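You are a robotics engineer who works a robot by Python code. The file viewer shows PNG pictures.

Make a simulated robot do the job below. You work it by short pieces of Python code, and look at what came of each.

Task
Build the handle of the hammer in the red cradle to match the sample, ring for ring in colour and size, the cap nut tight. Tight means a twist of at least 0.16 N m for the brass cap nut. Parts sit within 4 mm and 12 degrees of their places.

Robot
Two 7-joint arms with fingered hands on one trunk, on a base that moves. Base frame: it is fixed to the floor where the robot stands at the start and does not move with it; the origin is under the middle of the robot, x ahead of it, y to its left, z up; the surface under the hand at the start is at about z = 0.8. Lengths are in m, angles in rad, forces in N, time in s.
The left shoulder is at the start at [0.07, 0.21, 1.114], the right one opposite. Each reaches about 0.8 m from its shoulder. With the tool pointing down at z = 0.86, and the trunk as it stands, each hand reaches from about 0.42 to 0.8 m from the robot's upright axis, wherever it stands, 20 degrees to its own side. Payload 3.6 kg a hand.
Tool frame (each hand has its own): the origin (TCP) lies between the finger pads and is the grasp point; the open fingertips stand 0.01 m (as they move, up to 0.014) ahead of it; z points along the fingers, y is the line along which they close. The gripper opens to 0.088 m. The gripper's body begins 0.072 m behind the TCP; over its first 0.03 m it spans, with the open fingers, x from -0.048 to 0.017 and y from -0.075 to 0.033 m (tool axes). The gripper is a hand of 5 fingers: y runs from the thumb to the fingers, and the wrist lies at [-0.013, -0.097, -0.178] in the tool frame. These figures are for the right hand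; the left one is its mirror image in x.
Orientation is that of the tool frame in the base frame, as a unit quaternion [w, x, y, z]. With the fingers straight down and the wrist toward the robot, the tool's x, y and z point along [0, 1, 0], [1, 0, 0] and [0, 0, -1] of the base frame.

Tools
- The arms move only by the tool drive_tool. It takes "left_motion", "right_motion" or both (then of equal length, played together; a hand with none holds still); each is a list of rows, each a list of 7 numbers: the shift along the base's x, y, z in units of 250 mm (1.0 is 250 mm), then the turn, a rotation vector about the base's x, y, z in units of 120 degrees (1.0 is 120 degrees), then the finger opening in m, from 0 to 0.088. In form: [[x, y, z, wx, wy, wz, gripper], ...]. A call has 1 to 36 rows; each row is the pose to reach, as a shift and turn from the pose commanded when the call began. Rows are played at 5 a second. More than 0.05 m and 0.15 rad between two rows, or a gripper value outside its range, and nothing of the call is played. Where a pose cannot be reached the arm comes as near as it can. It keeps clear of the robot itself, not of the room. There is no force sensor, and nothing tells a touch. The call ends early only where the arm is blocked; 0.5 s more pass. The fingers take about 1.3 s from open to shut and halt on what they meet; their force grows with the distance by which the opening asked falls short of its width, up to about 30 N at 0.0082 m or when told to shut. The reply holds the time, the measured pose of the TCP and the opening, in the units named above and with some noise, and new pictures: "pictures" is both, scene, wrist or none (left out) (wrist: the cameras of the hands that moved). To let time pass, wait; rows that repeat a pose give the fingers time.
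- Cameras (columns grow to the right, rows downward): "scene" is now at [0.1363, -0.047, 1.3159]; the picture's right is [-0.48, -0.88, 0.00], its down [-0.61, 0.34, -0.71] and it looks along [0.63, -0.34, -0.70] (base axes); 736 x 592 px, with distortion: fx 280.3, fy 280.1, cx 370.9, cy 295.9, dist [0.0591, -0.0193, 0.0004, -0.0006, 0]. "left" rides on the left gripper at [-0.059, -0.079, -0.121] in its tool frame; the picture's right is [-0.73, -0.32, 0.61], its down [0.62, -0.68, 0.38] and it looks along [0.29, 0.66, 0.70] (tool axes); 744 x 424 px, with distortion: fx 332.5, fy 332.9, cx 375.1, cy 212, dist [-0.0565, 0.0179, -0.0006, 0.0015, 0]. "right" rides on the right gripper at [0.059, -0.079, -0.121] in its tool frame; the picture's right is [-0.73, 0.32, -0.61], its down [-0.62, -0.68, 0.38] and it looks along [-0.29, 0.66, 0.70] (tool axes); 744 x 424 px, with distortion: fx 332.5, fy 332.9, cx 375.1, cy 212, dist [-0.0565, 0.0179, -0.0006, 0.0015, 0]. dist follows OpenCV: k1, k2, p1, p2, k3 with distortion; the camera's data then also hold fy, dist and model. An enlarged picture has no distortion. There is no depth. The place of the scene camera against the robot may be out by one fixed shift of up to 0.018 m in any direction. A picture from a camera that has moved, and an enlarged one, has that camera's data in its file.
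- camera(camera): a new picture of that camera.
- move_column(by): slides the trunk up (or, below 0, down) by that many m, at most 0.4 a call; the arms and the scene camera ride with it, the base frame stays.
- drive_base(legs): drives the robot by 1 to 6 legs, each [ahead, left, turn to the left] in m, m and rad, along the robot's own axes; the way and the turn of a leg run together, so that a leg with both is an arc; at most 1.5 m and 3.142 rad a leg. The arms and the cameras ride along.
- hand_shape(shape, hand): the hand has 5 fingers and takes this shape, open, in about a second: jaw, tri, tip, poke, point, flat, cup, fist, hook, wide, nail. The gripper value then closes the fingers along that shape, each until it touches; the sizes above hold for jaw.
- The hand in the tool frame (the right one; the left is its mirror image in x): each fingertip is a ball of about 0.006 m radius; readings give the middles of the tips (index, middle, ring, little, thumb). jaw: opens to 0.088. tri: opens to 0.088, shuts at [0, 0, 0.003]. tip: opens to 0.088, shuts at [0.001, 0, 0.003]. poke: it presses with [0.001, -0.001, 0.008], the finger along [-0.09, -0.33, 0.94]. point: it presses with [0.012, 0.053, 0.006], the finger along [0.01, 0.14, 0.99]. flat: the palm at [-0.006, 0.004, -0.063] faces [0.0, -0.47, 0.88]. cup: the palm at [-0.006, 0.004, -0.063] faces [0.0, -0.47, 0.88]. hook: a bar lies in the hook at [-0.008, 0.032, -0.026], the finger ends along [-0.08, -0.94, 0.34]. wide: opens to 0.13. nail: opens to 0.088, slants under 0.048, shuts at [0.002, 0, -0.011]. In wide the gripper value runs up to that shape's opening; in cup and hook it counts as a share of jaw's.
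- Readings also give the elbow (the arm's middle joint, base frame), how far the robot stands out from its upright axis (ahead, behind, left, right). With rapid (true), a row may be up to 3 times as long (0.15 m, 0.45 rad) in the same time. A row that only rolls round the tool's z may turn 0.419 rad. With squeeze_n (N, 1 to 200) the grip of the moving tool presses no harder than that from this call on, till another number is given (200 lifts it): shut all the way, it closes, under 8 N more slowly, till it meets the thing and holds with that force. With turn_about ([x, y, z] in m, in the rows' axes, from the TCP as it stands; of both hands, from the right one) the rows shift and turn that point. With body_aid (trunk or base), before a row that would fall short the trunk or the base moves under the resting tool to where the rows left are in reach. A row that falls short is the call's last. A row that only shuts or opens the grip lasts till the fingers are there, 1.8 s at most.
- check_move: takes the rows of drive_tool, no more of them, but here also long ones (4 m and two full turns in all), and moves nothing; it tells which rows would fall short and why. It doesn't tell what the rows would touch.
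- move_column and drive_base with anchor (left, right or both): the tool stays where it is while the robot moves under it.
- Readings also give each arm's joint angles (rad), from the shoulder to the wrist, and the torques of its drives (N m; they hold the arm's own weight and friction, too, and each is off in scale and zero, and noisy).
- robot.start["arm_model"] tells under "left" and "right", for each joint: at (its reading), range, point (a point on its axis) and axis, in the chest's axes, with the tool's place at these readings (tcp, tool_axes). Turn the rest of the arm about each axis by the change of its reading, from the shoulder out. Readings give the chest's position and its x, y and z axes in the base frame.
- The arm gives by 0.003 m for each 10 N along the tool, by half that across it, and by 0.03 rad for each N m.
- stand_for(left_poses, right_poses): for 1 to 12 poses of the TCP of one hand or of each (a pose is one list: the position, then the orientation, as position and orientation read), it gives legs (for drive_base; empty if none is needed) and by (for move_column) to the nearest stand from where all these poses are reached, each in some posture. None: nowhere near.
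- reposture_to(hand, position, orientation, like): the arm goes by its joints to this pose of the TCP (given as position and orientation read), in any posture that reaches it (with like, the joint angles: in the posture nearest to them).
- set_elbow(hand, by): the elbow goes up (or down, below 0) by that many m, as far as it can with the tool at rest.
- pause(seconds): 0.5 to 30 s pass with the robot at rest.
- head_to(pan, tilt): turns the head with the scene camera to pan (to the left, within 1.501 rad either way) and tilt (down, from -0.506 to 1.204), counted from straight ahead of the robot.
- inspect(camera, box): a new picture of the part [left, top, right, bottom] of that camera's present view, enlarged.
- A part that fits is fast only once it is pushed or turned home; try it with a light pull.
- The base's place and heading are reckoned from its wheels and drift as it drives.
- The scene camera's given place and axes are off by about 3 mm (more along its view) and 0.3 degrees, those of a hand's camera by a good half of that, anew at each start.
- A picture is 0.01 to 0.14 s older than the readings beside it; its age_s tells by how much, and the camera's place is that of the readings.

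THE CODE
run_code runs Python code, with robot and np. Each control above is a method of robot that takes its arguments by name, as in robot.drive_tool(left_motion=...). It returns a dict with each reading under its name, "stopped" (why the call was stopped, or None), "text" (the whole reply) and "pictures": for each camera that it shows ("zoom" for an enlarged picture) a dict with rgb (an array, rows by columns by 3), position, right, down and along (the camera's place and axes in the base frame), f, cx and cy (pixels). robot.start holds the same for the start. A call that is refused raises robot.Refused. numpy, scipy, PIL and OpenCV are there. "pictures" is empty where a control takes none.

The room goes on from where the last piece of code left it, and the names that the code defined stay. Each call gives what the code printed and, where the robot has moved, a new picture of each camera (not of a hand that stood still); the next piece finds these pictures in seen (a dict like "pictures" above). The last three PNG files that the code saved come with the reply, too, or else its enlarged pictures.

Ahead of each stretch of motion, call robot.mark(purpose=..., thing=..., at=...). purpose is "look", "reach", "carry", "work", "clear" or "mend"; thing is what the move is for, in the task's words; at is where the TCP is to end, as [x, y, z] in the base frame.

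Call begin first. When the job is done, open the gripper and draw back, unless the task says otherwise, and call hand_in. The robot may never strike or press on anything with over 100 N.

Request:
begin()

```text
The code runs in /workdir/runs/start0.
time_s: 0.0
left_position: [0.5485, 0.002, 1.1547]
left_orientation: [-0.001, 0.707, 0.708, 0.0]
left_finger_gap: 0.088
left_shape: jaw
left_fingertips: [[-0.0041, 0.0488, 0.002], [0.0091, 0.05, 0.0031], [0.0219, 0.0499, 0.0001], [0.0359, 0.0476, -0.0164], [-0.0001, -0.0499, 0.0015]]
left_joint angles: [2.211, 0.298, -1.728, 1.489, 1.578, -1.412, 1.19]
left_joint torques: [15.51, 0.75, 6.0, -2.04, 0.04, 0.2, -0.36]
left_elbow: [0.3132, 0.274, 1.291]
right_position: [0.4681, -0.3403, 1.0617]
right_orientation: [-0.001, 0.707, 0.707, 0.0]
right_finger_gap: 0.0876
right_shape: jaw
right_fingertips: [[0.0051, 0.0485, 0.0023], [-0.0089, 0.0504, 0.003], [-0.023, 0.0499, -0.0006], [-0.0363, 0.049, -0.0156], [-0.0002, -0.0498, 0.0004]]
right_joint angles: [-0.035, 2.075, 0.175, 2.08, 1.677, -0.901, 0.693]
right_joint torques: [6.53, 9.39, 4.58, -2.71, -0.18, 0.43, -0.07]
right_elbow: [0.1044, -0.4761, 1.2627]
trunk travel left (down, up): [-0.65, 0.29]
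robot x, y, heading: [-0.0004, 0.0014, 0.003]
stands out: [0.613, 0.267, 0.338, 0.556]
chest position: [0.0031, -0.0028, 1.1141]
chest axes: [[1.0, 0.0, -0.0024], [0.0, 1.0, 0.0012], [0.0024, -0.0012, 1.0]]
head pan, tilt: [-0.501, 0.773]
at 0 s; pictures: scene, right, left
```

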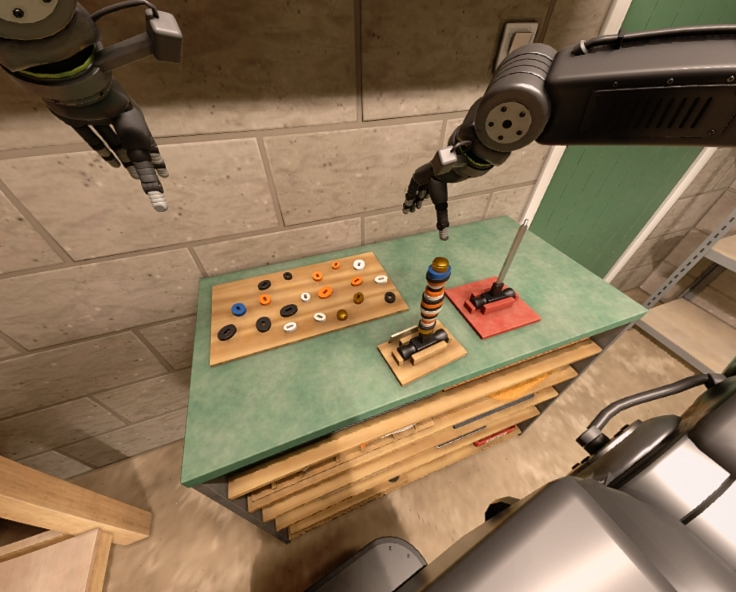

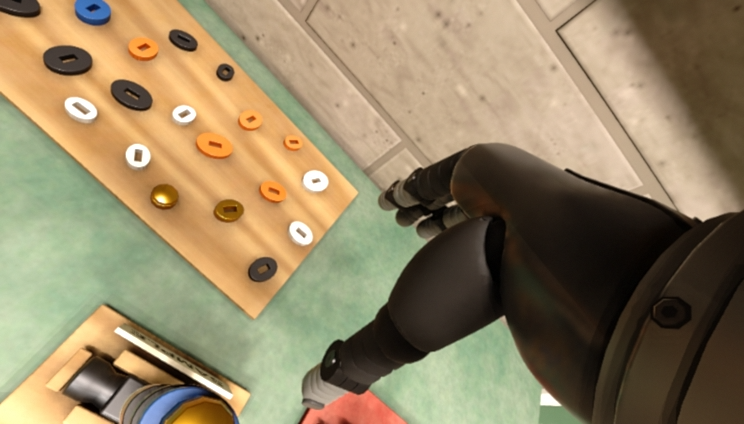

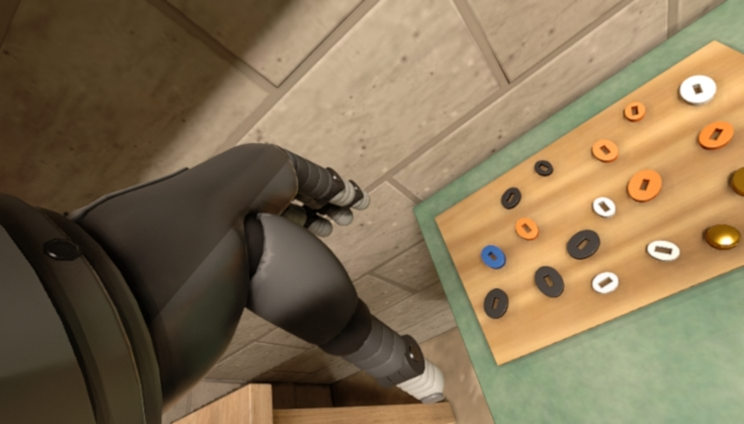

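```python
print(robot.start.keys())
print(robot.start['text'])
for k,v in robot.start['pictures'].items():
    print(k,{a:b for a,b in v.items() if a!='rgb'})
print(robot.start['arm_model'])
r1=robot.inspect(camera='scene',box=[370,240,490,390])
r2=robot.inspect(camera='scene',box=[430,205,560,345])
r3=robot.inspect(camera='scene',box=[200,235,420,375])
for r in (r1,r2,r3):
    print({a:(b if a!='rgb' else b.shape) for a,b in r['pictures']['zoom'].items()})
```

```text
dict_keys(['stopped', 'text', 'time_s', 'left_position', 'left_orientation', 'left_finger_gap', 'left_shape', 'left_fingertips', 'left_joint angles', 'left_joint torques', 'left_elbow', 'right_position', 'right_orientation', 'right_finger_gap', 'right_shape', 'right_fingertips', 'right_joint angles', 'right_joint torques', 'right_elbow', 'trunk travel left (down, up)', 'robot x, y, heading', 'stands out', 'chest position', 'chest axes', 'head pan, tilt', 'pictures', 'arm_model'])
time_s: 0.0
left_position: [0.5485, 0.002, 1.1547]
left_orientation: [-0.001, 0.707, 0.708, 0.0]
left_finger_gap: 0.088
left_shape: jaw
left_fingertips: [[-0.0041, 0.0488, 0.002], [0.0091, 0.05, 0.0031], [0.0219, 0.0499, 0.0001], [0.0359, 0.0476, -0.0164], [-0.0001, -0.0499, 0.0015]]
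left_joint angles: [2.211, 0.298, -1.728, 1.489, 1.578, -1.412, 1.19]
left_joint torques: [15.51, 0.75, 6.0, -2.04, 0.04, 0.2, -0.36]
left_elbow: [0.3132, 0.274, 1.291]
right_position: [0.4681, -0.3403, 1.0617]
right_orientation: [-0.001, 0.707, 0.707, 0.0]
right_finger_gap: 0.0876
right_shape: jaw
right_fingertips: [[0.0051, 0.0485, 0.0023], [-0.0089, 0.0504, 0.003], [-0.023, 0.0499, -0.0006], [-0.0363, 0.049, -0.0156], [-0.0002, -0.0498, 0.0004]]
right_joint angles: [-0.035, 2.075, 0.175, 2.08, 1.677, -0.901, 0.693]
right_joint torques: [6.53, 9.39, 4.58, -2.71, -0.18, 0.43, -0.07]
right_elbow: [0.1044, -0.4761, 1.2627]
trunk travel left (down, up): [-0.65, 0.29]
robot x, y, heading: [-0.0004, 0.0014, 0.003]
stands out: [0.613, 0.267, 0.338, 0.556]
chest position: [0.0031, -0.0028, 1.1141]
chest axes: [[1.0, 0.0, -0.0024], [0.0, 1.0, 0.0012], [0.0024, -0.0012, 1.0]]
head pan, tilt: [-0.501, 0.773]
scene {'position': array([ 0.1363, -0.047 ,  1.3159]), 'right': array([-4.796e-01, -8.775e-01,  1.000e-04]), 'down': array([-0.6149,  0.336 , -0.7135]), 'along': array([ 0.626 , -0.3422, -0.7007]), 'f': 280.3, 'cx': 370.9, 'cy': 295.9, 'fy': 280.1, 'dist': array([ 0.0591, -0.0193,  0.0004, -0.0006,  0.    ]), 'model': 'radial', 'age_s': 0.039}
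right {'position': array([ 0.3893, -0.2818,  1.1844]), 'right': array([ 0.3233, -0.7267,  0.6061]), 'down': array([-0.6815, -0.6233, -0.3836]), 'along': array([ 0.6565, -0.289 , -0.6967]), 'f': 332.5, 'cx': 375.1, 'cy': 212.0, 'fy': 332.9, 'dist': array([-0.0565,  0.0179, -0.0006,  0.0015,  0.    ]), 'model': 'radial', 'age_s': 0.046}
left {'position': array([ 0.4691, -0.0569,  1.2747]), 'right': array([-0.3228, -0.7262, -0.6068]), 'down': array([-0.6815,  0.6234, -0.3834]), 'along': array([ 0.6567,  0.2898, -0.6962]), 'f': 332.5, 'cx': 375.1, 'cy': 212.0, 'fy': 332.9, 'dist': array([-0.0565,  0.0179, -0.0006,  0.0015,  0.    ]), 'model': 'radial', 'age_s': 0.03}
{'left': {'at': [2.21081, 0.29758, -1.7277, 1.48842, 1.57708, -1.41145, 1.19101], 'range': [[-1.15192, 2.96706], [-0.40143, 2.56563], [-2.56563, 2.56563], [0.03491, 2.51327], [-2.86234, 2.86234], [-1.41372, 1.41372], [-3.00197, 3.00197]], 'point': [[0.0673, 0.1437, 0.0001], [0.0673, 0.2117, 0.0001], [0.1377, 0.2387, 0.0527], [0.3116, 0.2743, 0.1771], [0.3691, 0.1997, 0.2026], [0.4458, 0.0181, 0.2217], [0.4791, 0.018, 0.1779]], 'axis': [[0.0, -1.0, 0.0012], [-0.5992, 0.001, 0.8006], [-0.7654, -0.2939, -0.5725], [0.5551, 0.1484, -0.8184], [-0.3874, 0.9169, -0.0964], [-0.7396, -0.3715, -0.5613], [-0.6049, 0.0012, 0.7963]], 'slides': [False, False, False, False, False, False, False], 'tcp': [0.5434, 0.0053, 0.0443], 'tool_axes': [[0.0001, 1.0, -0.0014], [1.0, -0.0001, 0.0039], [0.0039, -0.0014, -1.0]]}, 'right': {'at': [-0.03456, 2.0752, 0.17453, 2.07956, 1.67656, -0.90007, 0.6922], 'range': [[-1.15192, 2.96706], [-0.40143, 2.56563], [-2.56563, 2.56563], [0.03491, 2.51327], [-2.86234, 2.86234], [-1.41372, 1.41372], [-3.00197, 3.00197]], 'point': [[0.0673, -0.141, 0.0005], [0.0673, -0.2089, 0.0006], [0.0687, -0.2894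, 0.0451], [0.1008, -0.4749, 0.1526], [0.1951, -0.4494, 0.1544], [0.3646, -0.3504, 0.1285], [0.3979, -0.3505, 0.0847]], 'axis': [[0.0, -1.0, 0.0012], [-0.9995, 0.0, 0.0321], [0.0155, -0.8749, 0.4841], [-0.1459, 0.477, 0.8667], [0.8563, 0.4996, -0.1308], [0.5081, -0.7694, 0.3872], [0.6049, -0.0012, -0.7963]], 'slides': [False, False, False, False, False, False, False], 'tcp': [0.4622, -0.3381, -0.049], 'tool_axes': [[0.0001, 1.0, -0.0015], [1.0, -0.0001, 0.0039], [0.0039, -0.0015, -1.0]]}}
{'position': array([ 0.1363, -0.047 ,  1.3159]), 'right': array([-4.796e-01, -8.775e-01,  1.000e-04]), 'down': array([-0.6149,  0.336 , -0.7135]), 'along': array([ 0.626 , -0.3422, -0.7007]), 'f': 1104.7, 'cx': 137.1, 'cy': 220.1, 'age_s': 0.039, 'rgb': (589, 736, 3)}
{'position': array([ 0.1363, -0.047 ,  1.3159]), 'right': array([-4.796e-01, -8.775e-01,  1.000e-04]), 'down': array([-0.6149,  0.336 , -0.7135]), 'along': array([ 0.626 , -0.3422, -0.7007]), 'f': 1185.4, 'cx': -147.6, 'cy': 381.7, 'age_s': 0.039, 'rgb': (589, 736, 3)}
{'position': array([ 0.1363, -0.047 ,  1.3159]), 'right': array([-4.796e-01, -8.775e-01,  1.000e-04]), 'down': array([-0.6149,  0.336 , -0.7135]), 'along': array([ 0.626 , -0.3422, -0.7007]), 'f': 952.5, 'cx': 569.3, 'cy': 263.8, 'age_s': 0.039, 'rgb': (589, 736, 3)}
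at 0 s; pictures: 002_zoom.png, 003_zoom.png, 004_zoom.png
```

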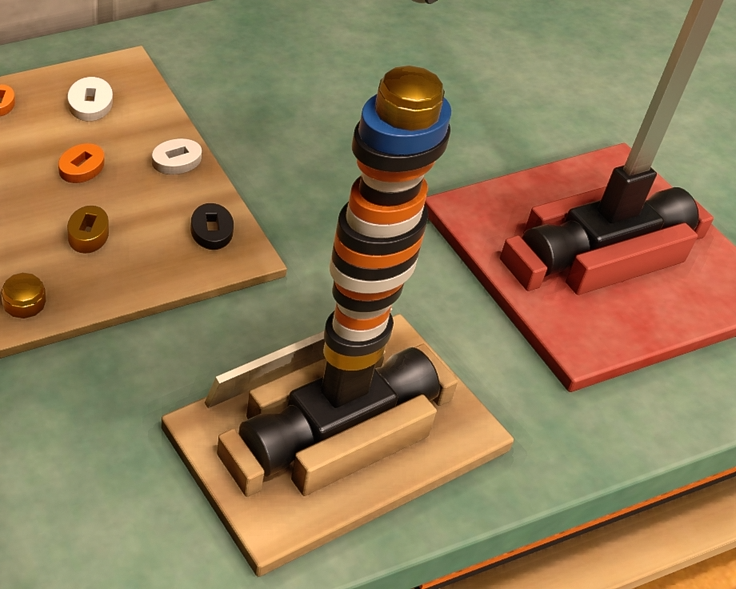

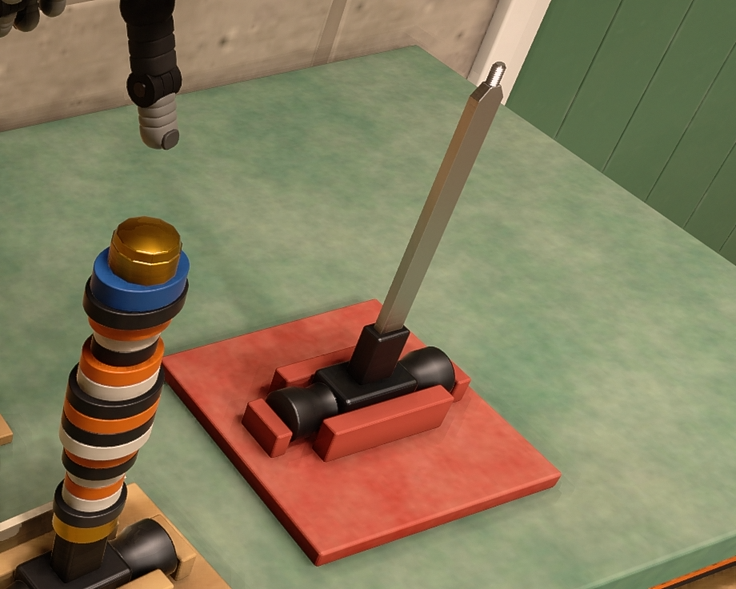

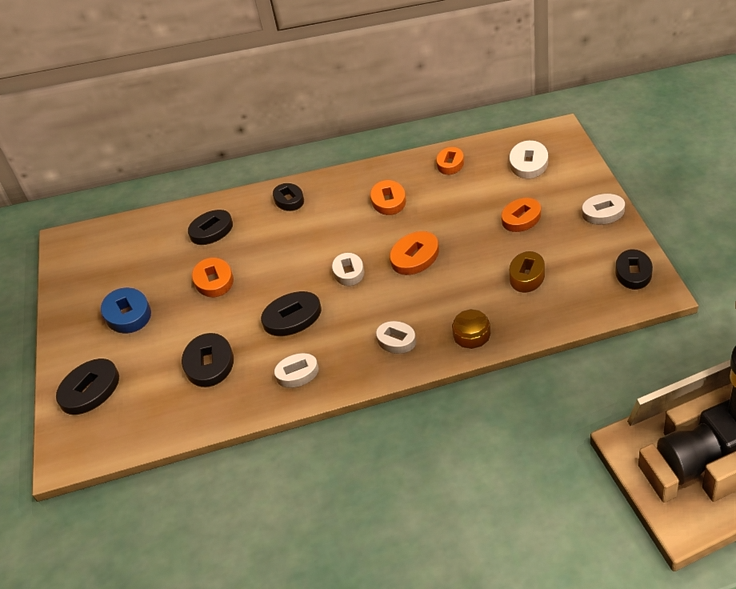

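```python
import pickle, os
from PIL import Image
Z={}
def zoom(name,cam,box):
    r=robot.inspect(camera=cam,box=box)
    p=r['pictures']['zoom']; Z[name]=p
    return p
p=zoom('s_top','scene',[405,250,465,305])
p=zoom('s_bot','scene',[400,292,460,347])
p=zoom('t_top','scene',[495,212,555,262])
print(os.getcwd(), os.listdir('.'))
for k,p in Z.items(): print(k,p['f'],p['cx'],p['cy'],p['rgb'].shape)
```

```text
/workdir/runs/start0 ['now.json', '.link', '.new', '.mark', '.shown', 'printed.txt', 'pics']
s_top 3001.8 -315.2 491.0 (589, 736, 3)
s_bot 3006.2 -263.0 41.6 (589, 736, 3)
t_top 3328.4 -1430.0 983.4 (589, 736, 3)
at 0 s; pictures: 005_zoom.png, 006_zoom.png, 007_zoom.png
```

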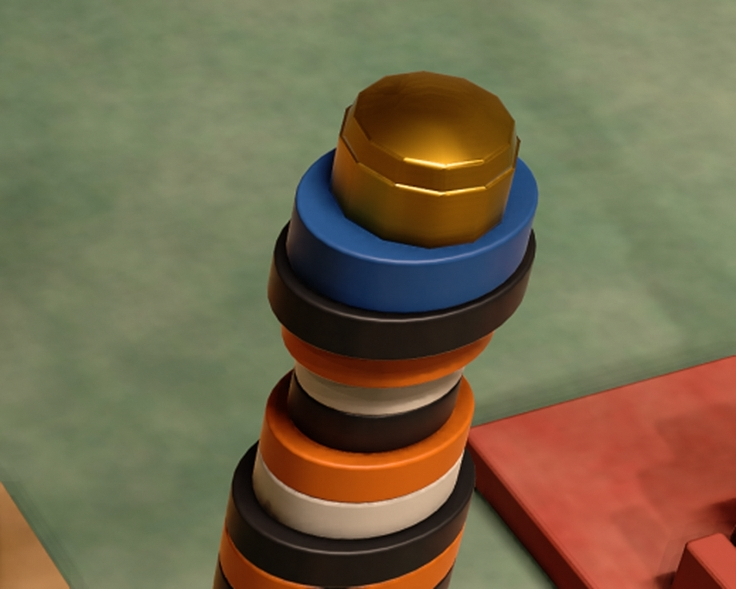

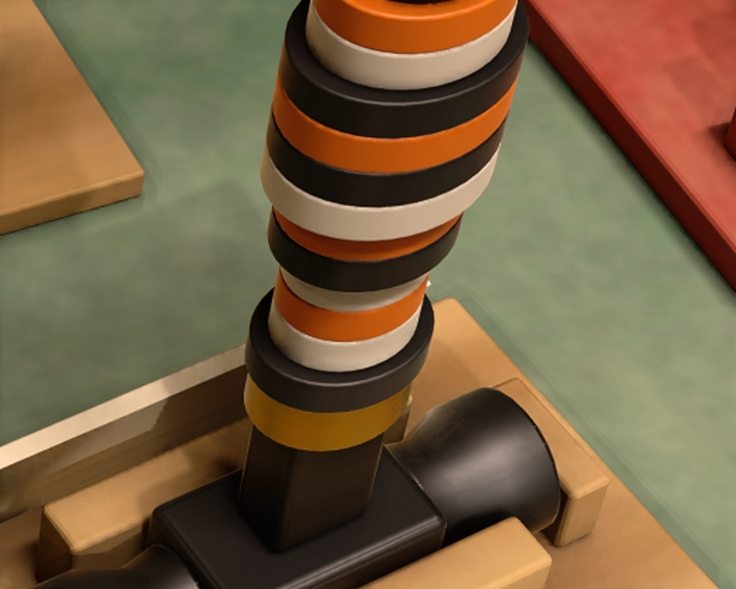

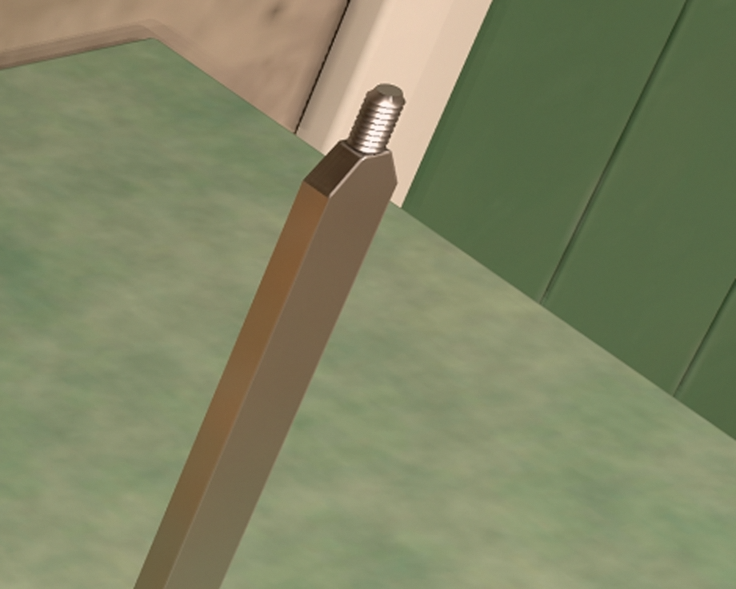

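```python
import cv2
from scipy.spatial.transform import Rotation as Rot
from scipy.optimize import least_squares
np.set_printoptions(precision=4,suppress=True,linewidth=160)
def camR(p):
    R=np.array([p['right'],p['down'],p['along']],float)
    u,s,vt=np.linalg.svd(R); return u@vt
def camK(p): return np.array([[p['f'],0,p['cx']],[0,p.get('fy',p['f']),p['cy']],[0,0,1.]])
def ray(p,uv):
    uv=np.array(uv,float).reshape(-1,1,2)
    d=p.get('dist',None)
    n=cv2.undistortPointsIter(uv,camK(p),np.array(d,float) if d is not None else np.zeros(5),None,None,(3,50,1e-10)).reshape(-1,2)
    v=np.c_[n,np.ones(len(n))]@camR(p)
    v/=np.linalg.norm(v,axis=1)[:,None]
    return v if len(v)>1 else v[0]
def proj(p,X):
    X=np.array(X,float).reshape(-1,3)
    Xc=(X-p['position'])@camR(p).T
    d=p.get('dist',None)
    uv,_=cv2.projectPoints(Xc,np.zeros(3),np.zeros(3),camK(p),np.array(d,float) if d is not None else np.zeros(5))
    uv=uv.reshape(-1,2)
    return uv if len(uv)>1 else uv[0]
def onz(p,uv,z):
    v=np.atleast_2d(ray(p,uv)); t=(z-p['position'][2])/v[:,2]
    X=p['position']+v*t[:,None]
    return X if len(X)>1 else X[0]
def tri(obs):
    A=np.zeros((3,3));b=np.zeros(3)
    for p,uv in obs:
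        v=ray(p,uv);M=np.eye(3)-np.outer(v,v);A+=M;b+=M@p['position']
    X=np.linalg.solve(A,b)
    res=[np.linalg.norm(np.cross(X-p['position'],ray(p,uv))) for p,uv in obs]
    return X,np.array(res)
S0=robot.start['pictures']
Zb=r3['pictures']['zoom']
pts={ # scene zoom, right, left
'K1':((88,383),(17,3),(496,303)),
'K2':((207,356),(68,59),(549,281)),
'K3':((290,310),(131,94),(583,244)),
'K4':((210,224),(182,39),(511,197)),
'K5':((288,194),(225,71),(544,167)),
'K6':((633,264),(262,268),None),
'B':((125,306),(92,8),(493,256)),
'O1':((211,273),(143,48),(527,228)),
'O2':((388,194),(250,119),(605,150)),
'O3':((414,249),(215,145),(645,184)),
'O4':((450,157),(293,142),(635,110)),
'O5':((521,212),(273,190),(716,134)),
'W1':((296,367),(81,108),(605,282)),
'W2':((347,265),(184,114),(604,206)),
'W3':((396,334),(138,155),(663,250)),
'W4':((528,155),(316,180),(698,89)),
'W5':((603,206),(301,232),None),
'G':((527,266),(229,209),None),
'N':((471,322),(165,195),(722,235)),
}
P0={}
for k,(a,b,c) in pts.items():
    obs=[(Zb,a),(S0['right'],b)]+([(S0['left'],c)] if c else [])
    X,res=tri(obs); P0[k]=X
    print(k,X,res, tri(obs[1:]) if c else '')
```

```text
K1 [0.6329 0.0356 0.8117] [0.01   0.0051 0.0066] (array([0.6301, 0.0304, 0.8111]), array([0.0029, 0.0029]))
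K2 [ 0.6149 -0.0385  0.8171] [0.0084 0.0042 0.0048] (array([ 0.6129, -0.0424,  0.816 ]), array([0.0011, 0.0011]))
K3 [ 0.6292 -0.0997  0.8176] [0.0079 0.0044 0.0041] (array([ 0.6278, -0.103 ,  0.8152]), array([0.0011, 0.0011]))
K4 [ 0.7451 -0.0721  0.8192] [0.0081 0.0039 0.0047] (array([ 0.7427, -0.0757,  0.8182]), array([0.0009, 0.0009]))
K5 [ 0.7516 -0.1352  0.8194] [0.0077 0.0041 0.0044] (array([ 0.75  , -0.1386,  0.8177]), array([0.0016, 0.0016]))
K6 [ 0.5549 -0.3341  0.8177] [0.004 0.004] 
B [0.6856 0.001  0.8204] [0.0085 0.0036 0.0055] (array([ 0.6824, -0.0039,  0.8212]), array([0.0012, 0.0012]))
O1 [ 0.6911 -0.0604  0.8183] [0.0089 0.0045 0.0051] (array([ 0.689 , -0.0643,  0.8166]), array([0.0013, 0.0013]))
O2 [ 0.7143 -0.2044  0.8191] [0.0064 0.0041 0.0033] (array([ 0.7143, -0.2072,  0.8155]), array([0.0016, 0.0016]))
O3 [ 0.6462 -0.1997  0.818 ] [0.007  0.0043 0.0032] (array([ 0.6456, -0.203 ,  0.8148]), array([0.0011, 0.0011]))
O4 [ 0.734  -0.2666  0.8197] [0.0061 0.0042 0.0028] (array([ 0.7348, -0.2699,  0.8152]), array([0.0013, 0.0013]))
O5 [ 0.6461 -0.288   0.8191] [0.005  0.0036 0.0023] (array([ 0.6461, -0.291 ,  0.8159]), array([0.0013, 0.0013]))
W1 [ 0.5786 -0.0878  0.8167] [0.0073 0.0037 0.0041] (array([ 0.5769, -0.0913,  0.816 ]), array([0.0011, 0.0011]))
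W2 [ 0.6533 -0.1498  0.818 ] [0.0074 0.0043 0.0037] (array([ 0.6523, -0.153 ,  0.8152]), array([0.0011, 0.0011]))
W3 [ 0.5745 -0.1566  0.817 ] [0.0063 0.0038 0.0033] (array([ 0.5733, -0.1595,  0.815 ]), array([0.0012, 0.0012]))
W4 [ 0.7043 -0.3242  0.8211] [0.0057 0.0046 0.0032] (array([ 0.7057, -0.3282,  0.8157]), array([0.0024, 0.0024]))
W5 [ 0.6306 -0.3518  0.8094] [0.0035 0.0035] 
G [ 0.5918 -0.2641  0.8157] [0.0041 0.0041] 
N [ 0.5558 -0.2049  0.8205] [0.006  0.0045 0.0021] (array([ 0.5555, -0.2077,  0.8148]), array([0.0007, 0.0007]))
at 0 s; pictures: none, as the robot has not moved
```

```python
RZ={}
def zoom_at(cam,pic,uv,half=None):
    H,W=pic['rgb'].shape[:2]
    if half is None: half=(W/12,H/12)
    x0=min(max(uv[0]-half[0],0),W-2*half[0]); y0=min(max(uv[1]-half[1],0),H-2*half[1])
    return robot.inspect(camera=cam,box=[int(round(x0)),int(round(y0)),int(round(x0+2*half[0])),int(round(y0+2*half[1]))])['pictures']['zoom']
for k,(a,b,c) in pts.items():
    v=ray(Zb,a); uv=proj(S0['scene'],Zb['position']+v)
    RZ[k,'scene']=zoom_at('scene',S0['scene'],uv,(30,24))
    RZ[k,'right']=zoom_at('right',S0['right'],b)
    if c: RZ[k,'left']=zoom_at('left',S0['left'],c)
def crop_around(p,X,half=130):
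    uv=proj(p,X); img=Image.fromarray(p['rgb'])
    return img.crop((int(uv[0]-half),int(uv[1]-half),int(uv[0]+half),int(uv[1]+half)))
from PIL import ImageDraw
for cam in ['scene','right','left']:
    hf=150
    sheet=Image.new('RGB',(5*2*hf,4*2*hf))
    for i,k in enumerate(pts):
        if (k,cam) in RZ:
            p=RZ[k,cam]
            X=P0[k]
            if cam=='scene': X=p['position']+ray(Zb,pts[k][0])
            c=crop_around(p,X,hf); ImageDraw.Draw(c).text((5,5),k+' f=%.0f'%p['f'],fill=(255,0,0))
            sheet.paste(c,((i%5)*2*hf,(i//5)*2*hf))
    sheet.save(f'sheet_{cam}.png')
```

```text
at 0 s; pictures: sheet_scene.png, sheet_right.png, sheet_left.png
```

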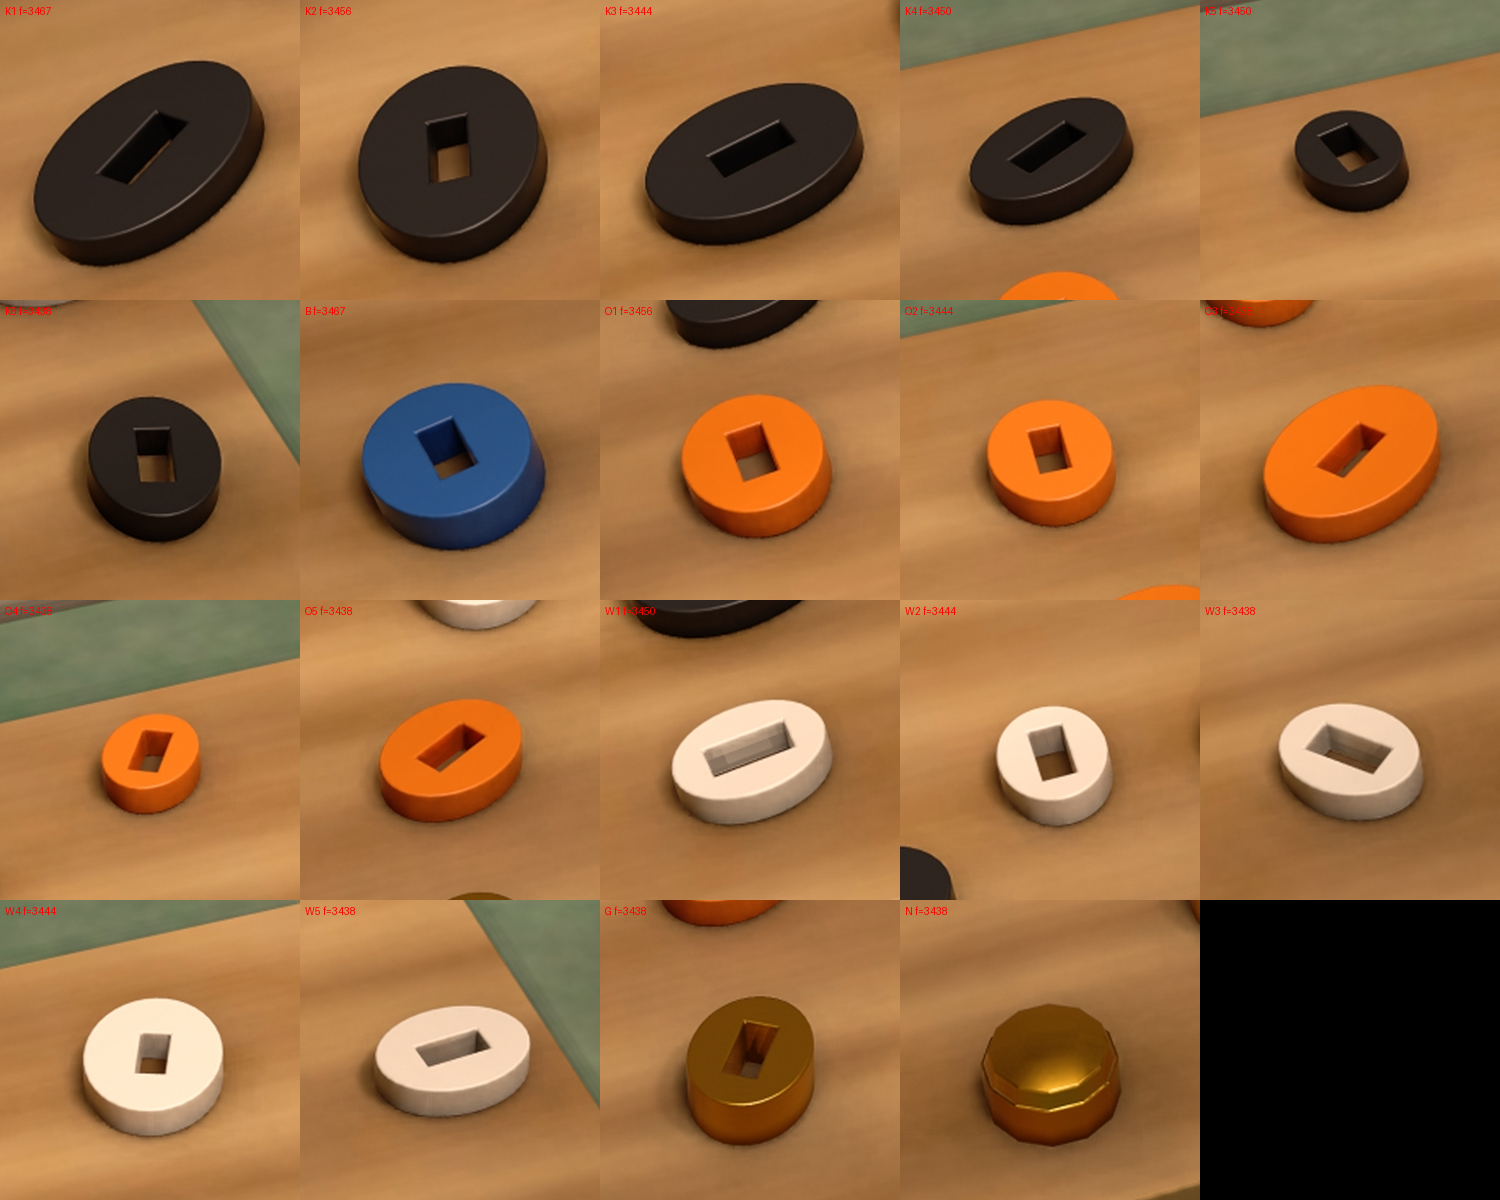

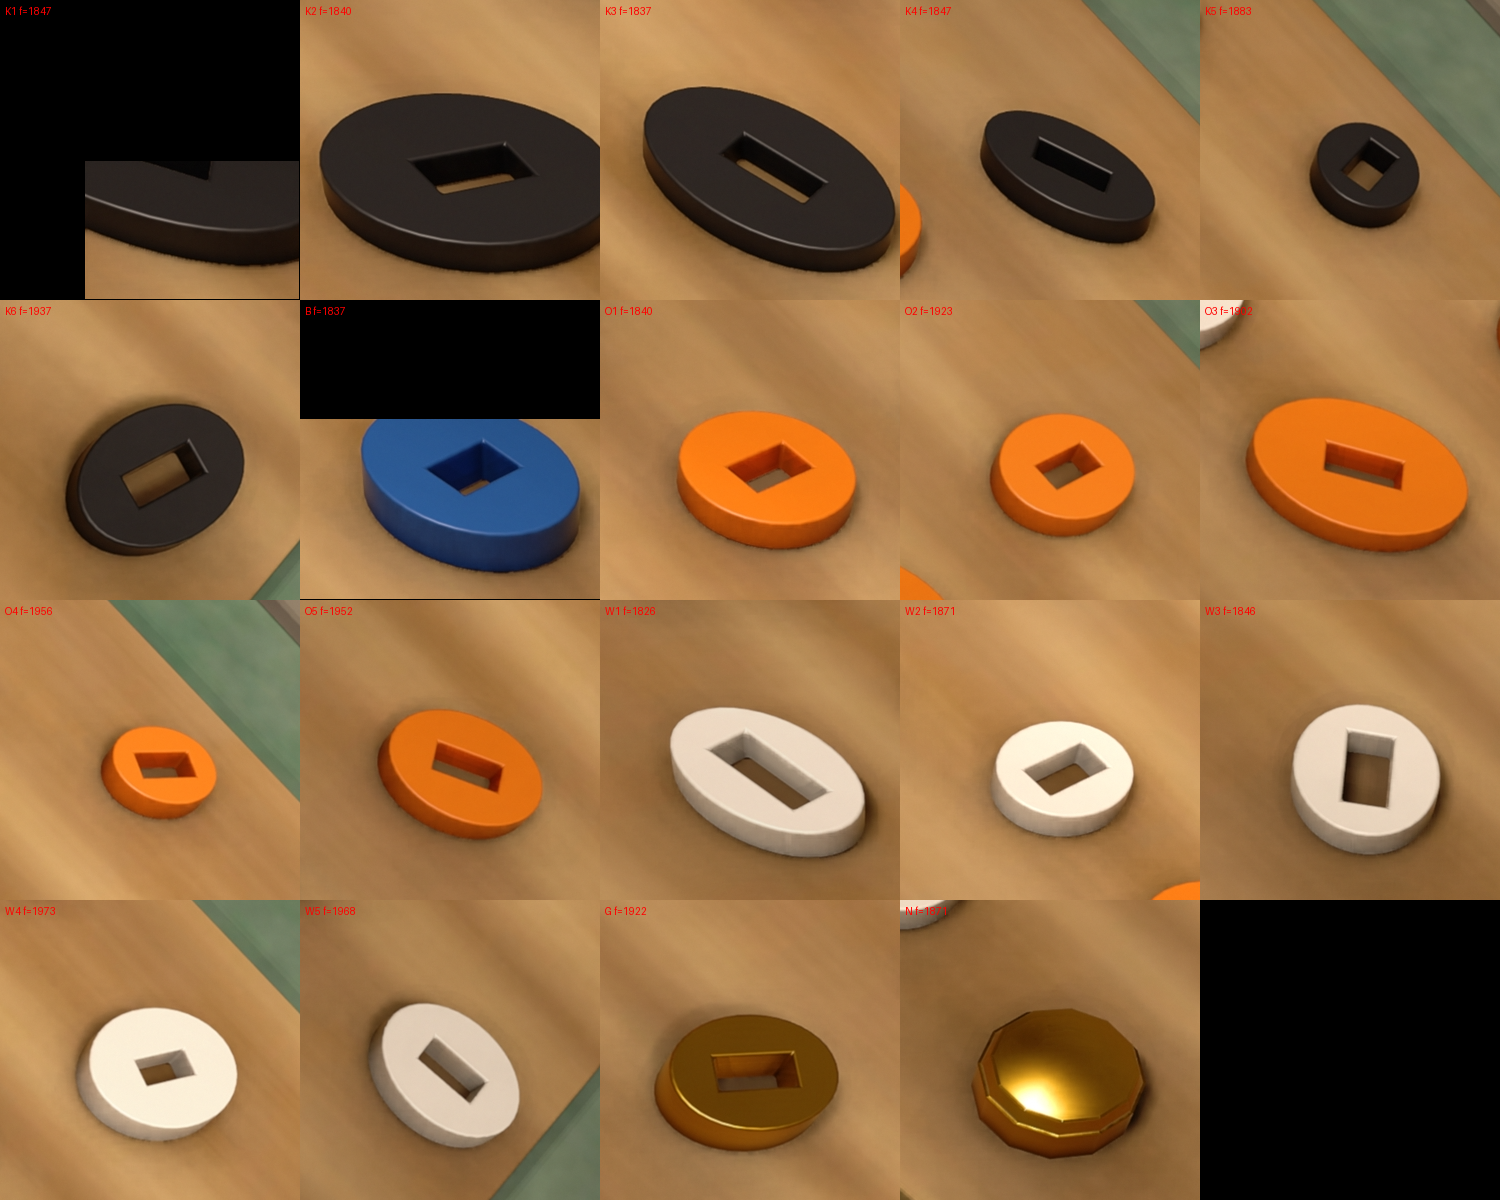

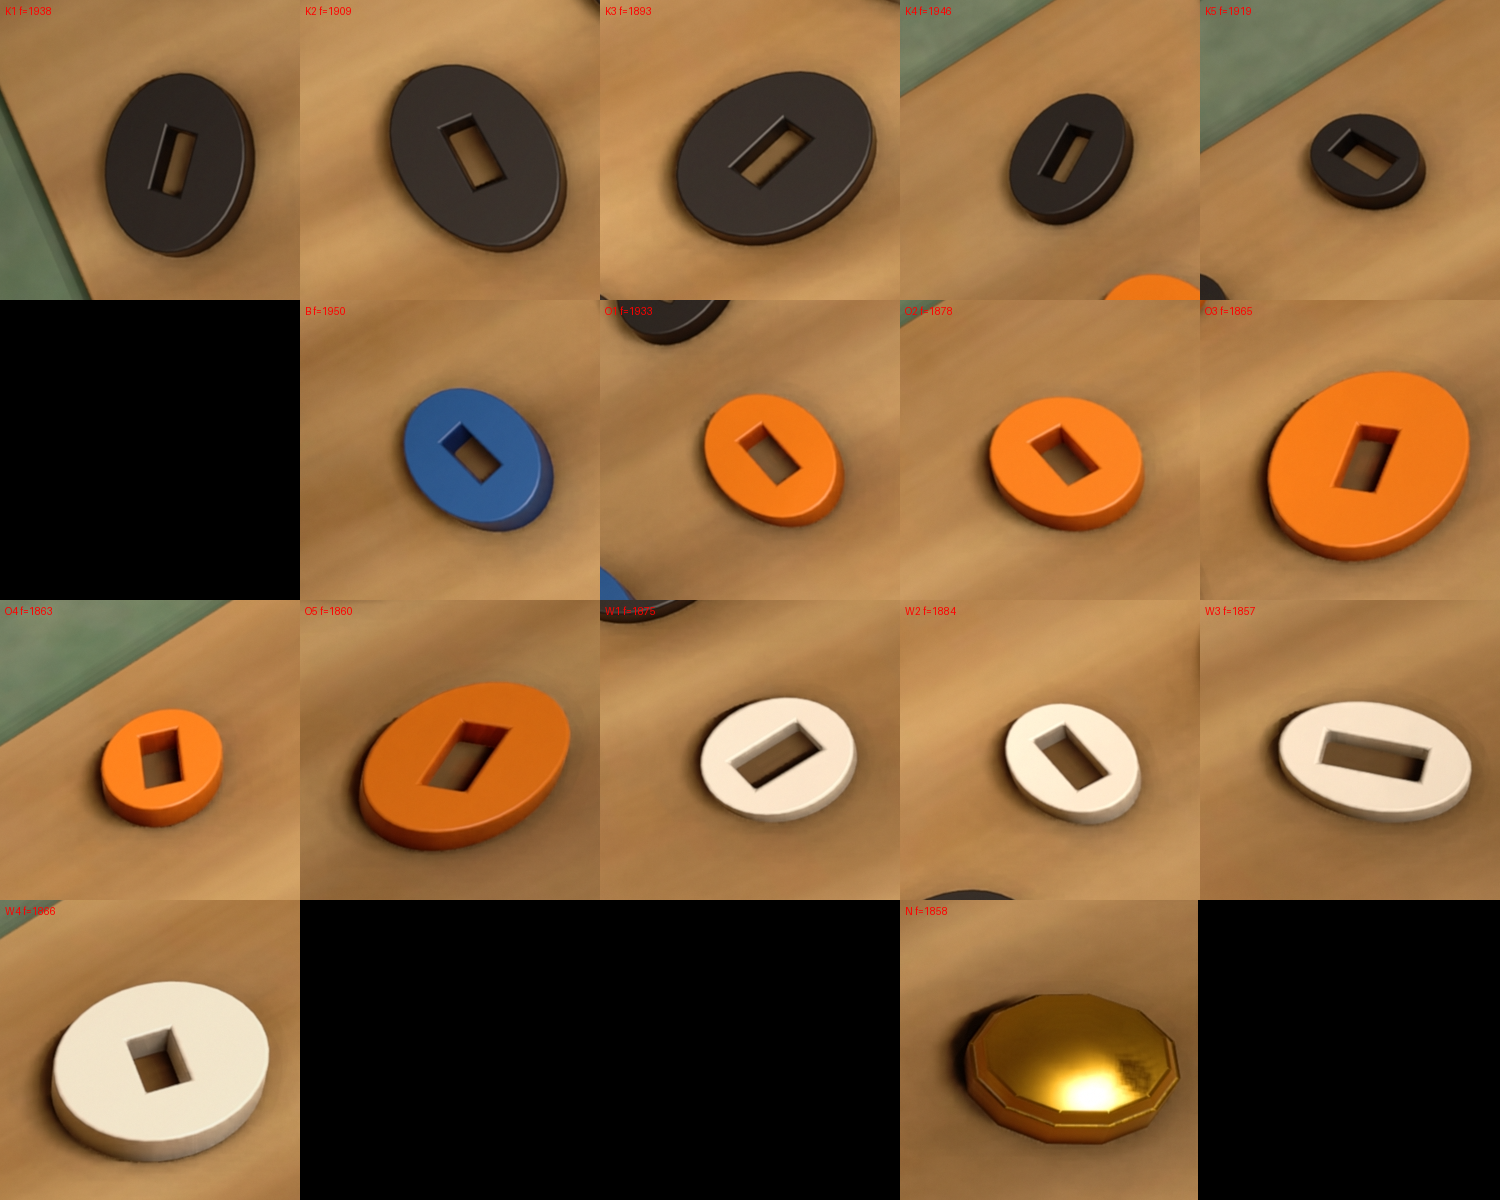

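```python
SC={'scene':{
'K1':[(157,110),(188,123),(128,184),(98,174)],'K2':[(426,121),(467,113),(471,175),(431,184)],'K3':[(707,155),(779,120),(795,141),(724,178)],
'K4':[(1009,161),(1066,121),(1087,134),(1031,173)],'K5':[(1317,136),(1347,123),(1379,158),(1350,172)],'K6':[(133,428),(170,427),(175,481),(139,482)],
'B':[(415,432),(452,416),(479,463),(441,480)],'O1':[(725,432),(761,421),(780,472),(745,483)],'O2':[(1027,430),(1059,424),(1072,467),(1039,474)],
'O3':[(1316,466),(1360,422),(1386,434),(1342,478)],'O4':[(143,730),(173,733),(158,772),(128,769)],'O5':[(416,758),(463,723),(486,737),(440,772)],
'W1':[(703,750),(784,720),(795,745),(714,777)],'W2':[(1028,732),(1063,724),(1077,772),(1043,781)],'W3':[(1327,723),(1393,749),(1374,774),(1307,748)],
'W4':[(141,1033),(171,1035),(166,1074),(135,1073)],'W5':[(415,1047),(476,1029),(491,1048),(430,1067)],'G':[(744,1020),(779,1026),(759,1079),(724,1074)]},
'right':{'K2':[(409,159),(505,142),(538,176),(441,194)],'K3':[(744,131),(828,182),(804,204),(720,153)],'K4':[(1039,136),(1113,173),(1106,192),(1032,155)],
'K5':[(1369,137),(1399,157),(1371,192),(1341,172)],'K6':[(121,476),(190,439),(208,471),(139,508)],'B':[(426,468),(484,439),(522,467),(464,497)],
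'O1':[(726,467),(782,442),(815,468),(758,493)],'O2':[(1035,466),(1080,441),(1103,466),(1057,490)],'O3':[(1327,440),(1405,461),(1402,490),(1324,469)],
'O4':[(134,753),(186,753),(197,777),(144,778)],'O5':[(437,740),(504,765),(498,793),(431,767)],'W1':[(707,750),(745,730),(830,792),(793,810)],
'W2':[(1023,770),(1080,743),(1108,768),(1051,796)],'W3':[(1347,730),(1394,737),(1389,808),(1341,801)],'W4':[(135,1060),(185,1049),(195,1074),(146,1086)],
'W5':[(417,1057),(434,1036),(487,1083),(470,1103)],'G':[(712,1055),(795,1051),(801,1087),(718,1092)]},
'left':{'K1':[(166,123),(198,133),(181,198),(149,188)],'K2':[(438,128),(472,113),(507,177),(473,192)],'K3':[(729,167),(783,115),(815,138),(761,189)],
'K4':[(1068,122),(1093,131),(1064,184),(1039,175)],'K5':[(1328,149),(1350,129),(1398,158),(1377,179)],'B':[(438,442),(461,421),(503,464),(481,485)],
'O1':[(736,440),(761,422),(801,469),(777,486)],'O2':[(1029,442),(1061,424),(1100,468),(1068,486)],'O3':[(1358,424),(1401,430),(1376,493),(1333,487)],
'O4':[(139,735),(178,727),(184,780),(146,789)],'O5':[(463,719),(512,728),(469,792),(420,784)],'W1':[(730,763),(798,720),(825,749),(755,791)],
'W2':[(1034,742),(1065,723),(1110,773),(1078,792)],'W3':[(1327,730),(1431,749),(1423,782),(1319,763)],'W4':[(126,1041),(172,1027),(193,1079),(147,1093)]}}
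names=list(pts)
OB={}
for cam in SC:
    for k,c in SC[cam].items():
        i=names.index(k); p=RZ[k,cam]; X=P0[k]
        if cam=='scene': X=p['position']+ray(Zb,pts[k][0])
        uv=proj(p,X); off=np.array([int(uv[0]-150),int(uv[1]-150)])-np.array([(i%5)*300,(i//5)*300])
        OB[k,cam]=np.array(c,float)+off
for cam in SC: print(cam, np.std([RZ[k,cam]['position'] for k in SC[cam]],axis=0), np.std([RZ[k,cam]['along'] for k in SC[cam]],axis=0), np.mean([RZ[k,cam]['position'] for k in SC[cam]],axis=0))
def corr(p,c):
    q=dict(p); R=camR(p)@Rot.from_rotvec(c[3:6]).as_matrix().T
    q['position']=p['position']+c[:3]; q['right'],q['down'],q['along']=R
    return q
def meanpose(cam):
    ks=[k for k in names if (k,cam) in RZ]
    return {a:np.mean([RZ[k,cam][a] for k in ks],axis=0) for a in ['position','right','down','along']}
MP={cam:meanpose(cam) for cam in SC}
for (k,cam),p in RZ.items(): p.update(MP[cam])
def slotpts(v):
    x,y,z,th,l,w=v[:6]; u=np.array([np.cos(th),np.sin(th),0]); n=np.array([-u[1],u[0],0]); c=np.array([x,y,z])
    return np.array([c+u*l/2+n*w/2,c+u*l/2-n*w/2,c-u*l/2-n*w/2,c-u*l/2+n*w/2])
rn=[k for k in names if k!='N']
init=[]
for k in rn:
    Q=onz(RZ[k,'scene'],OB[k,'scene'],0.816); e1=Q[1]-Q[0]; e2=Q[2]-Q[1]
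    if np.linalg.norm(e1)<np.linalg.norm(e2): e1,e2=e2,e1
    init.append([*P0[k][:2],0.816,np.arctan2(e1[1],e1[0]),np.linalg.norm(e1),np.linalg.norm(e2)])
init=np.array(init)
for (k,cam),o in list(OB.items()):
    m=proj(RZ[k,cam],slotpts(init[rn.index(k)])); m=m-m.mean(0)+o.mean(0)
    OB[k,cam]=np.array([o[np.argmin(np.linalg.norm(o-mm,axis=1))] for mm in m])
cams=['scene','right','left']
sig={'scene':[.01]*3+[.005]*3,'right':[.0017]*3+[.003]*3,'left':[.0017]*3+[.003]*3}
thin=[k for k in rn if k not in('B','G')]
def res(x):
    V=x[:6*len(rn)].reshape(-1,6); C=x[6*len(rn):].reshape(3,6); r=[]
    for (k,cam),o in OB.items():
        r.append((proj(corr(RZ[k,cam],C[cams.index(cam)]),slotpts(V[rn.index(k)]))-o).ravel()/1.0)
    for i,cam in enumerate(cams): r.append(C[i]/sig[cam])
    zz=np.array([V[rn.index(k),2] for k in thin]); r.append((zz-zz.mean())/0.0003)
    return np.concatenate(r)
sol=least_squares(res,np.r_[init.ravel(),np.zeros(18)],x_scale=0.001)
V=sol.x[:6*len(rn)].reshape(-1,6); C=sol.x[6*len(rn):].reshape(3,6)
print('rms',np.sqrt(np.mean(sol.fun**2))); print(C)
for k,v in zip(rn,V): print(k,v[:3],'yaw %.1f'%(np.degrees(v[3])%180),v[4:]*1000)
CC=dict(zip(cams,C)); RV=dict(zip(rn,V))
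```

```text
scene [0. 0. 0.] [0. 0. 0.] [ 0.1363 -0.047   1.3159]
right [0. 0. 0.] [0. 0. 0.] [ 0.3893 -0.2818  1.1844]
left [0. 0. 0.] [0. 0. 0.] [ 0.4691 -0.0569  1.2747]
rms 0.6881311852076563
[[-0.0015 -0.0082 -0.013  -0.0049 -0.0024  0.0027]
 [ 0.0002  0.0011 -0.0026 -0.0007  0.0031  0.0003]
 [-0.0001 -0.0008  0.0029  0.0036 -0.0006 -0.0014]]
K1 [0.6293 0.0338 0.8123] yaw 130.5 [15.4214  7.2727]
K2 [ 0.6148 -0.0409  0.8125] yaw 169.2 [15.6426  7.4621]
K3 [ 0.6295 -0.1027  0.8124] yaw 100.2 [15.4737  7.6228]
K4 [ 0.7477 -0.0743  0.8126] yaw 116.8 [15.4667  6.9924]
K5 [ 0.7548 -0.1378  0.8124] yaw 10.5 [15.5092  7.2752]
K6 [ 0.553  -0.3385  0.8125] yaw 153.3 [15.8666  7.3521]
B [ 0.6869 -0.0009  0.8143] yaw 8.2 [15.6092  7.2397]
O1 [ 0.6921 -0.0627  0.8122] yaw 0.3 [15.7384  7.1261]
O2 [ 0.7162 -0.2079  0.8124] yaw 169.8 [15.3225  7.2449]
O3 [ 0.6461 -0.2023  0.8124] yaw 122.0 [15.2957  7.1931]
O4 [ 0.7361 -0.2704  0.8124] yaw 142.9 [15.0661  7.0588]
O5 [ 0.6467 -0.2922  0.8126] yaw 112.1 [15.3004  7.224 ]
W1 [ 0.5772 -0.0906  0.8124] yaw 90.2 [15.269   7.0566]
W2 [ 0.6528 -0.1527  0.8123] yaw 172.9 [14.8367  7.0933]
W3 [ 0.5731 -0.1596  0.8124] yaw 37.1 [15.2207  7.0382]
W4 [ 0.7067 -0.3291  0.8123] yaw 148.1 [15.0036  7.0758]
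W5 [ 0.622  -0.3524  0.8126] yaw 86.0 [15.1509  6.9892]
G [ 0.5858 -0.2669  0.8167] yaw 137.1 [15.849  7.531]
at 0 s; pictures: none, as the robot has not moved
```

```python
from scipy.ndimage import map_coordinates, gaussian_filter
def edge_search(img,uv,nrm,rng=8,sm=1.0):
    ts=np.arange(-rng,rng+.01,0.25)
    P=uv[:,None,:]+ts[None,:,None]*nrm[:,None,:]
    prof=np.stack([map_coordinates(img[...,c],[P[...,1],P[...,0]],order=1,mode='nearest') for c in range(3)],-1)
    g=np.linalg.norm(np.gradient(prof,axis=1),axis=-1)*4
    j=np.argmax(g*np.exp(-0.5*(ts/(rng*1.0))**2),axis=1)
    H,W=img.shape[:2]
    ok=(uv[:,0]>rng)&(uv[:,0]<W-rng)&(uv[:,1]>rng)&(uv[:,1]<H-rng)
    return uv+ts[j][:,None]*nrm, g[np.arange(len(j)),j]*ok
def ell(c,th,a,b,t):
    u=np.array([np.cos(th),np.sin(th),0]); n=np.array([-u[1],u[0],0])
    X=np.array(c)+np.outer(a*np.cos(t),u)+np.outer(b*np.sin(t),n)
    N=np.outer(np.cos(t)/a,u)+np.outer(np.sin(t)/b,n); N/=np.linalg.norm(N,axis=1)[:,None]
    return X,N
tt=np.linspace(0,2*np.pi,72,endpoint=False)
def normals2d(uv):
    T=np.roll(uv,-1,0)-np.roll(uv,1,0); n=np.c_[T[:,1],-T[:,0]]; return n/np.linalg.norm(n,axis=1)[:,None]
def fit_outer(k,a,b,h):
    v=RV[k]; x=np.array([v[0],v[1],v[3],a,b,h])
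    views=[(corr(RZ[k,cam],CC[cam]),gaussian_filter(RZ[k,cam]['rgb'].astype(float),(1,1,0))) for cam in cams if (k,cam) in RZ]
    def model(x,p):
        Xt,N=ell([x[0],x[1],v[2]],x[2],x[3],x[4],tt); Xb=Xt-[0,0,x[5]]
        return proj(p,Xt),proj(p,Xb),np.sum(N*(p['position']-Xt),1)/np.linalg.norm(p['position']-Xt,axis=1)
    for rng in (12,8,4,3):
        T=[]
        for p,img in views:
            ut,ub,f=model(x,p); nt=normals2d(ut); nb=normals2d(ub)
            et,gt=edge_search(img,ut,nt,rng); eb,gb=edge_search(img,ub,nb,rng)
            T.append((p,et,nt,(f<0.0)&(gt>3),eb,nb,(f>0.1)&(gb>3)))
        def r(x):
            o=[]
            for p,et,nt,mt,eb,nb,mb in T:
                ut,ub,f=model(x,p); o+= [np.sum((ut-et)*nt,1)[mt],0.5*np.sum((ub-eb)*nb,1)[mb]]
            o.append((x[:2]-v[:2])/0.0001)
            return np.concatenate(o)
        s=least_squares(r,x,loss='soft_l1',x_scale=[1e-3,1e-3,.1,1e-3,1e-3,1e-3]); x=s.x
    return x,np.median(np.abs(s.fun))
size0={'K1':'L','K2':'L','K3':'L','K4':'M','K5':'S','K6':'M','B':'L','O1':'M','O2':'M','O3':'L','O4':'S','O5':'M','W1':'S','W2':'S','W3':'S','W4':'L','W5':'M','G':'M'}
ab0={'L':(.021,.016),'M':(.017,.013),'S':(.014,.0105)}
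RO={}
for k in rn:
    best=None
    for s in ([size0[k]] if k not in('B','G') else 'LMS'):
        x,e=fit_outer(k,*ab0[s],{'B':.009,'G':.011}.get(k,.007))
        if best is None or e<best[1]: best=(x,e)
    x,e=best; RO[k]=x
    print(k,x[:2],'yaw %.1f (slot %.1f)'%(np.degrees(x[2])%180,np.degrees(RV[k][3])%180),'2a,2b,h',x[3]*2000,x[4]*2000,x[5]*1000,'err %.2f'%e)
```

```text
K1 [0.6294 0.0338] yaw 130.5 (slot 130.5) 2a,2b,h 42.066396618465426 31.763910157621673 7.958959672469725 err 0.12
K2 [ 0.6148 -0.0408] yaw 169.0 (slot 169.2) 2a,2b,h 41.789897280398534 31.914823387295044 7.959320709843955 err 0.25
K3 [ 0.6294 -0.1026] yaw 99.8 (slot 100.2) 2a,2b,h 41.90884164450898 31.76367205972984 7.8667505882026365 err 0.16
K4 [ 0.7477 -0.0743] yaw 115.9 (slot 116.8) 2a,2b,h 34.741465854400104 26.627330150888838 7.828619367216515 err 0.13
K5 [ 0.7546 -0.1377] yaw 10.6 (slot 10.5) 2a,2b,h 27.75223271837201 21.835972165812795 7.597377270862276 err 0.13
K6 [ 0.5528 -0.3384] yaw 153.7 (slot 153.3) 2a,2b,h 34.75675731577164 26.924083104314754 7.590008263269346 err 0.24
B [ 0.6868 -0.0008] yaw 8.5 (slot 8.2) 2a,2b,h 37.970894730627336 29.947052458157945 0.22980762100115432 err 0.11
O1 [ 0.6921 -0.0625] yaw 0.3 (slot 0.3) 2a,2b,h 34.853209649603414 26.908663917016653 7.865822574992966 err 0.12
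O2 [ 0.7162 -0.2078] yaw 170.0 (slot 169.8) 2a,2b,h 34.74153246748118 26.775810289943493 7.97188514191275 err 0.14
O3 [ 0.6461 -0.2023] yaw 122.1 (slot 122.0) 2a,2b,h 41.78740573887281 31.91328258503825 7.789505576711137 err 0.24
O4 [ 0.7362 -0.2703] yaw 143.3 (slot 142.9) 2a,2b,h 27.90733259673002 21.83316486524371 7.654719918223751 err 0.13
O5 [ 0.6468 -0.2922] yaw 111.8 (slot 112.1) 2a,2b,h 34.63682675136613 26.745141797610763 7.949565331009094 err 0.17
W1 [ 0.5777 -0.0905] yaw 90.8 (slot 90.2) 2a,2b,h 27.807188092597073 20.871128144821007 8.370701545016729 err 0.44
W2 [ 0.653  -0.1525] yaw 173.2 (slot 172.9) 2a,2b,h 27.969057193784728 21.854218667988054 7.249683373741128 err 0.24
W3 [ 0.5733 -0.1594] yaw 36.4 (slot 37.1) 2a,2b,h 27.872807862683867 21.79423029670298 7.345799828554834 err 0.25
W4 [ 0.7069 -0.3289] yaw 147.5 (slot 148.1) 2a,2b,h 42.15377999818069 32.01714503763226 7.399104513359038 err 0.26
W5 [ 0.622  -0.3522] yaw 86.5 (slot 86.0) 2a,2b,h 35.00980757785686 26.89272610005993 7.168925963178559 err 0.24
G [ 0.5858 -0.2667] yaw 136.0 (slot 137.1) 2a,2b,h 31.781016997190353 24.802146890239385 11.78178326566439 err 0.24
at 0 s; pictures: none, as the robot has not moved
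```

```python
dims={'L':(.021,.016,.008),'M':(.0175,.0135,.008),'S':(.014,.011,.008),'B':(.019,.015,.010),'G':(.016,.0125,.012)}
seq=['G','M','S','S','S','M','M','L','L','L','L','M','M','S','S','M','L','B']
ps=[corr(Z['s_top'],CC['scene']),corr(Z['s_bot'],CC['scene'])]
pr=corr(S0['right'],CC['right'])
# nut top in scene and right
print(tri([(ps[0],(430,112)),(pr,(200,423))]))
Xn=tri([(ps[0],(430,112)),(pr,(200,423))])[0]
def stack(x):
    out=[];z=x[2]
    for s in seq:
        a,b,h=dims[s]; z+=h; out.append(([x[0],x[1],z],a,b,h))
    return out
# blue top ellipse, hand-picked points on its rim; brass bottom rim
bl=np.array([(296,200),(305,229),(340,251),(400,264),(460,257),(510,232),(537,195),(530,165),(315,165)])
br=np.array([(246,400),(262,430),(290,446),(320,451),(360,444),(395,422)])
def dist_to(p,uv,X):
    m=proj(p,X); return np.min(np.linalg.norm(uv[:,None]-m[None],axis=2),axis=1)
t2=np.linspace(0,2*np.pi,2000)
def r(x):
    return np.r_[dist_to(ps[0],bl,ell([x[0],x[1],x[2]+.15],x[3],.019,.015,t2)[0]),dist_to(ps[1],br,ell(x[:3],x[3],.016,.0125,t2)[0])]
s=least_squares(r,[Xn[0],Xn[1],Xn[2]-.165,1.57],x_scale=[1e-3]*3+[.1],diff_step=1e-3); print(s.x,s.fun)
XS=s.x
ims=[]
for p in ps:
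    im=p['rgb'].copy()
    for c,a,b,h in stack(XS):
        X,N=ell(c,XS[3],a,b,np.linspace(0,2*np.pi,60)); f=np.sum(N*(p['position']-X),1)>0
        for u in proj(p,X)[f]: cv2.circle(im,tuple(int(round(t)) for t in u),1,(0,255,255),-1)
    ims.append(im)
Image.fromarray(np.hstack(ims)).save('ov.png')
p=zoom('t_bot','scene',[462,268,526,318]); Image.fromarray(p['rgb']).save('tb.png')
p=zoom('t_all','scene',[460,212,560,312]); Image.fromarray(p['rgb']).save('ta.png')
```

```text
(array([ 0.3914, -0.3161,  1.0392]), array([0.0021, 0.0021]))
[ 0.3888 -0.3173  0.8753  1.5916] [0.3666 2.5714 0.1065 0.6234 2.1051 4.1585 0.4528 3.8566 1.6647 0.5729 0.5651 0.5133 1.2592 1.1384 1.1468]
at 0 s; pictures: ov.png, tb.png, ta.png
```

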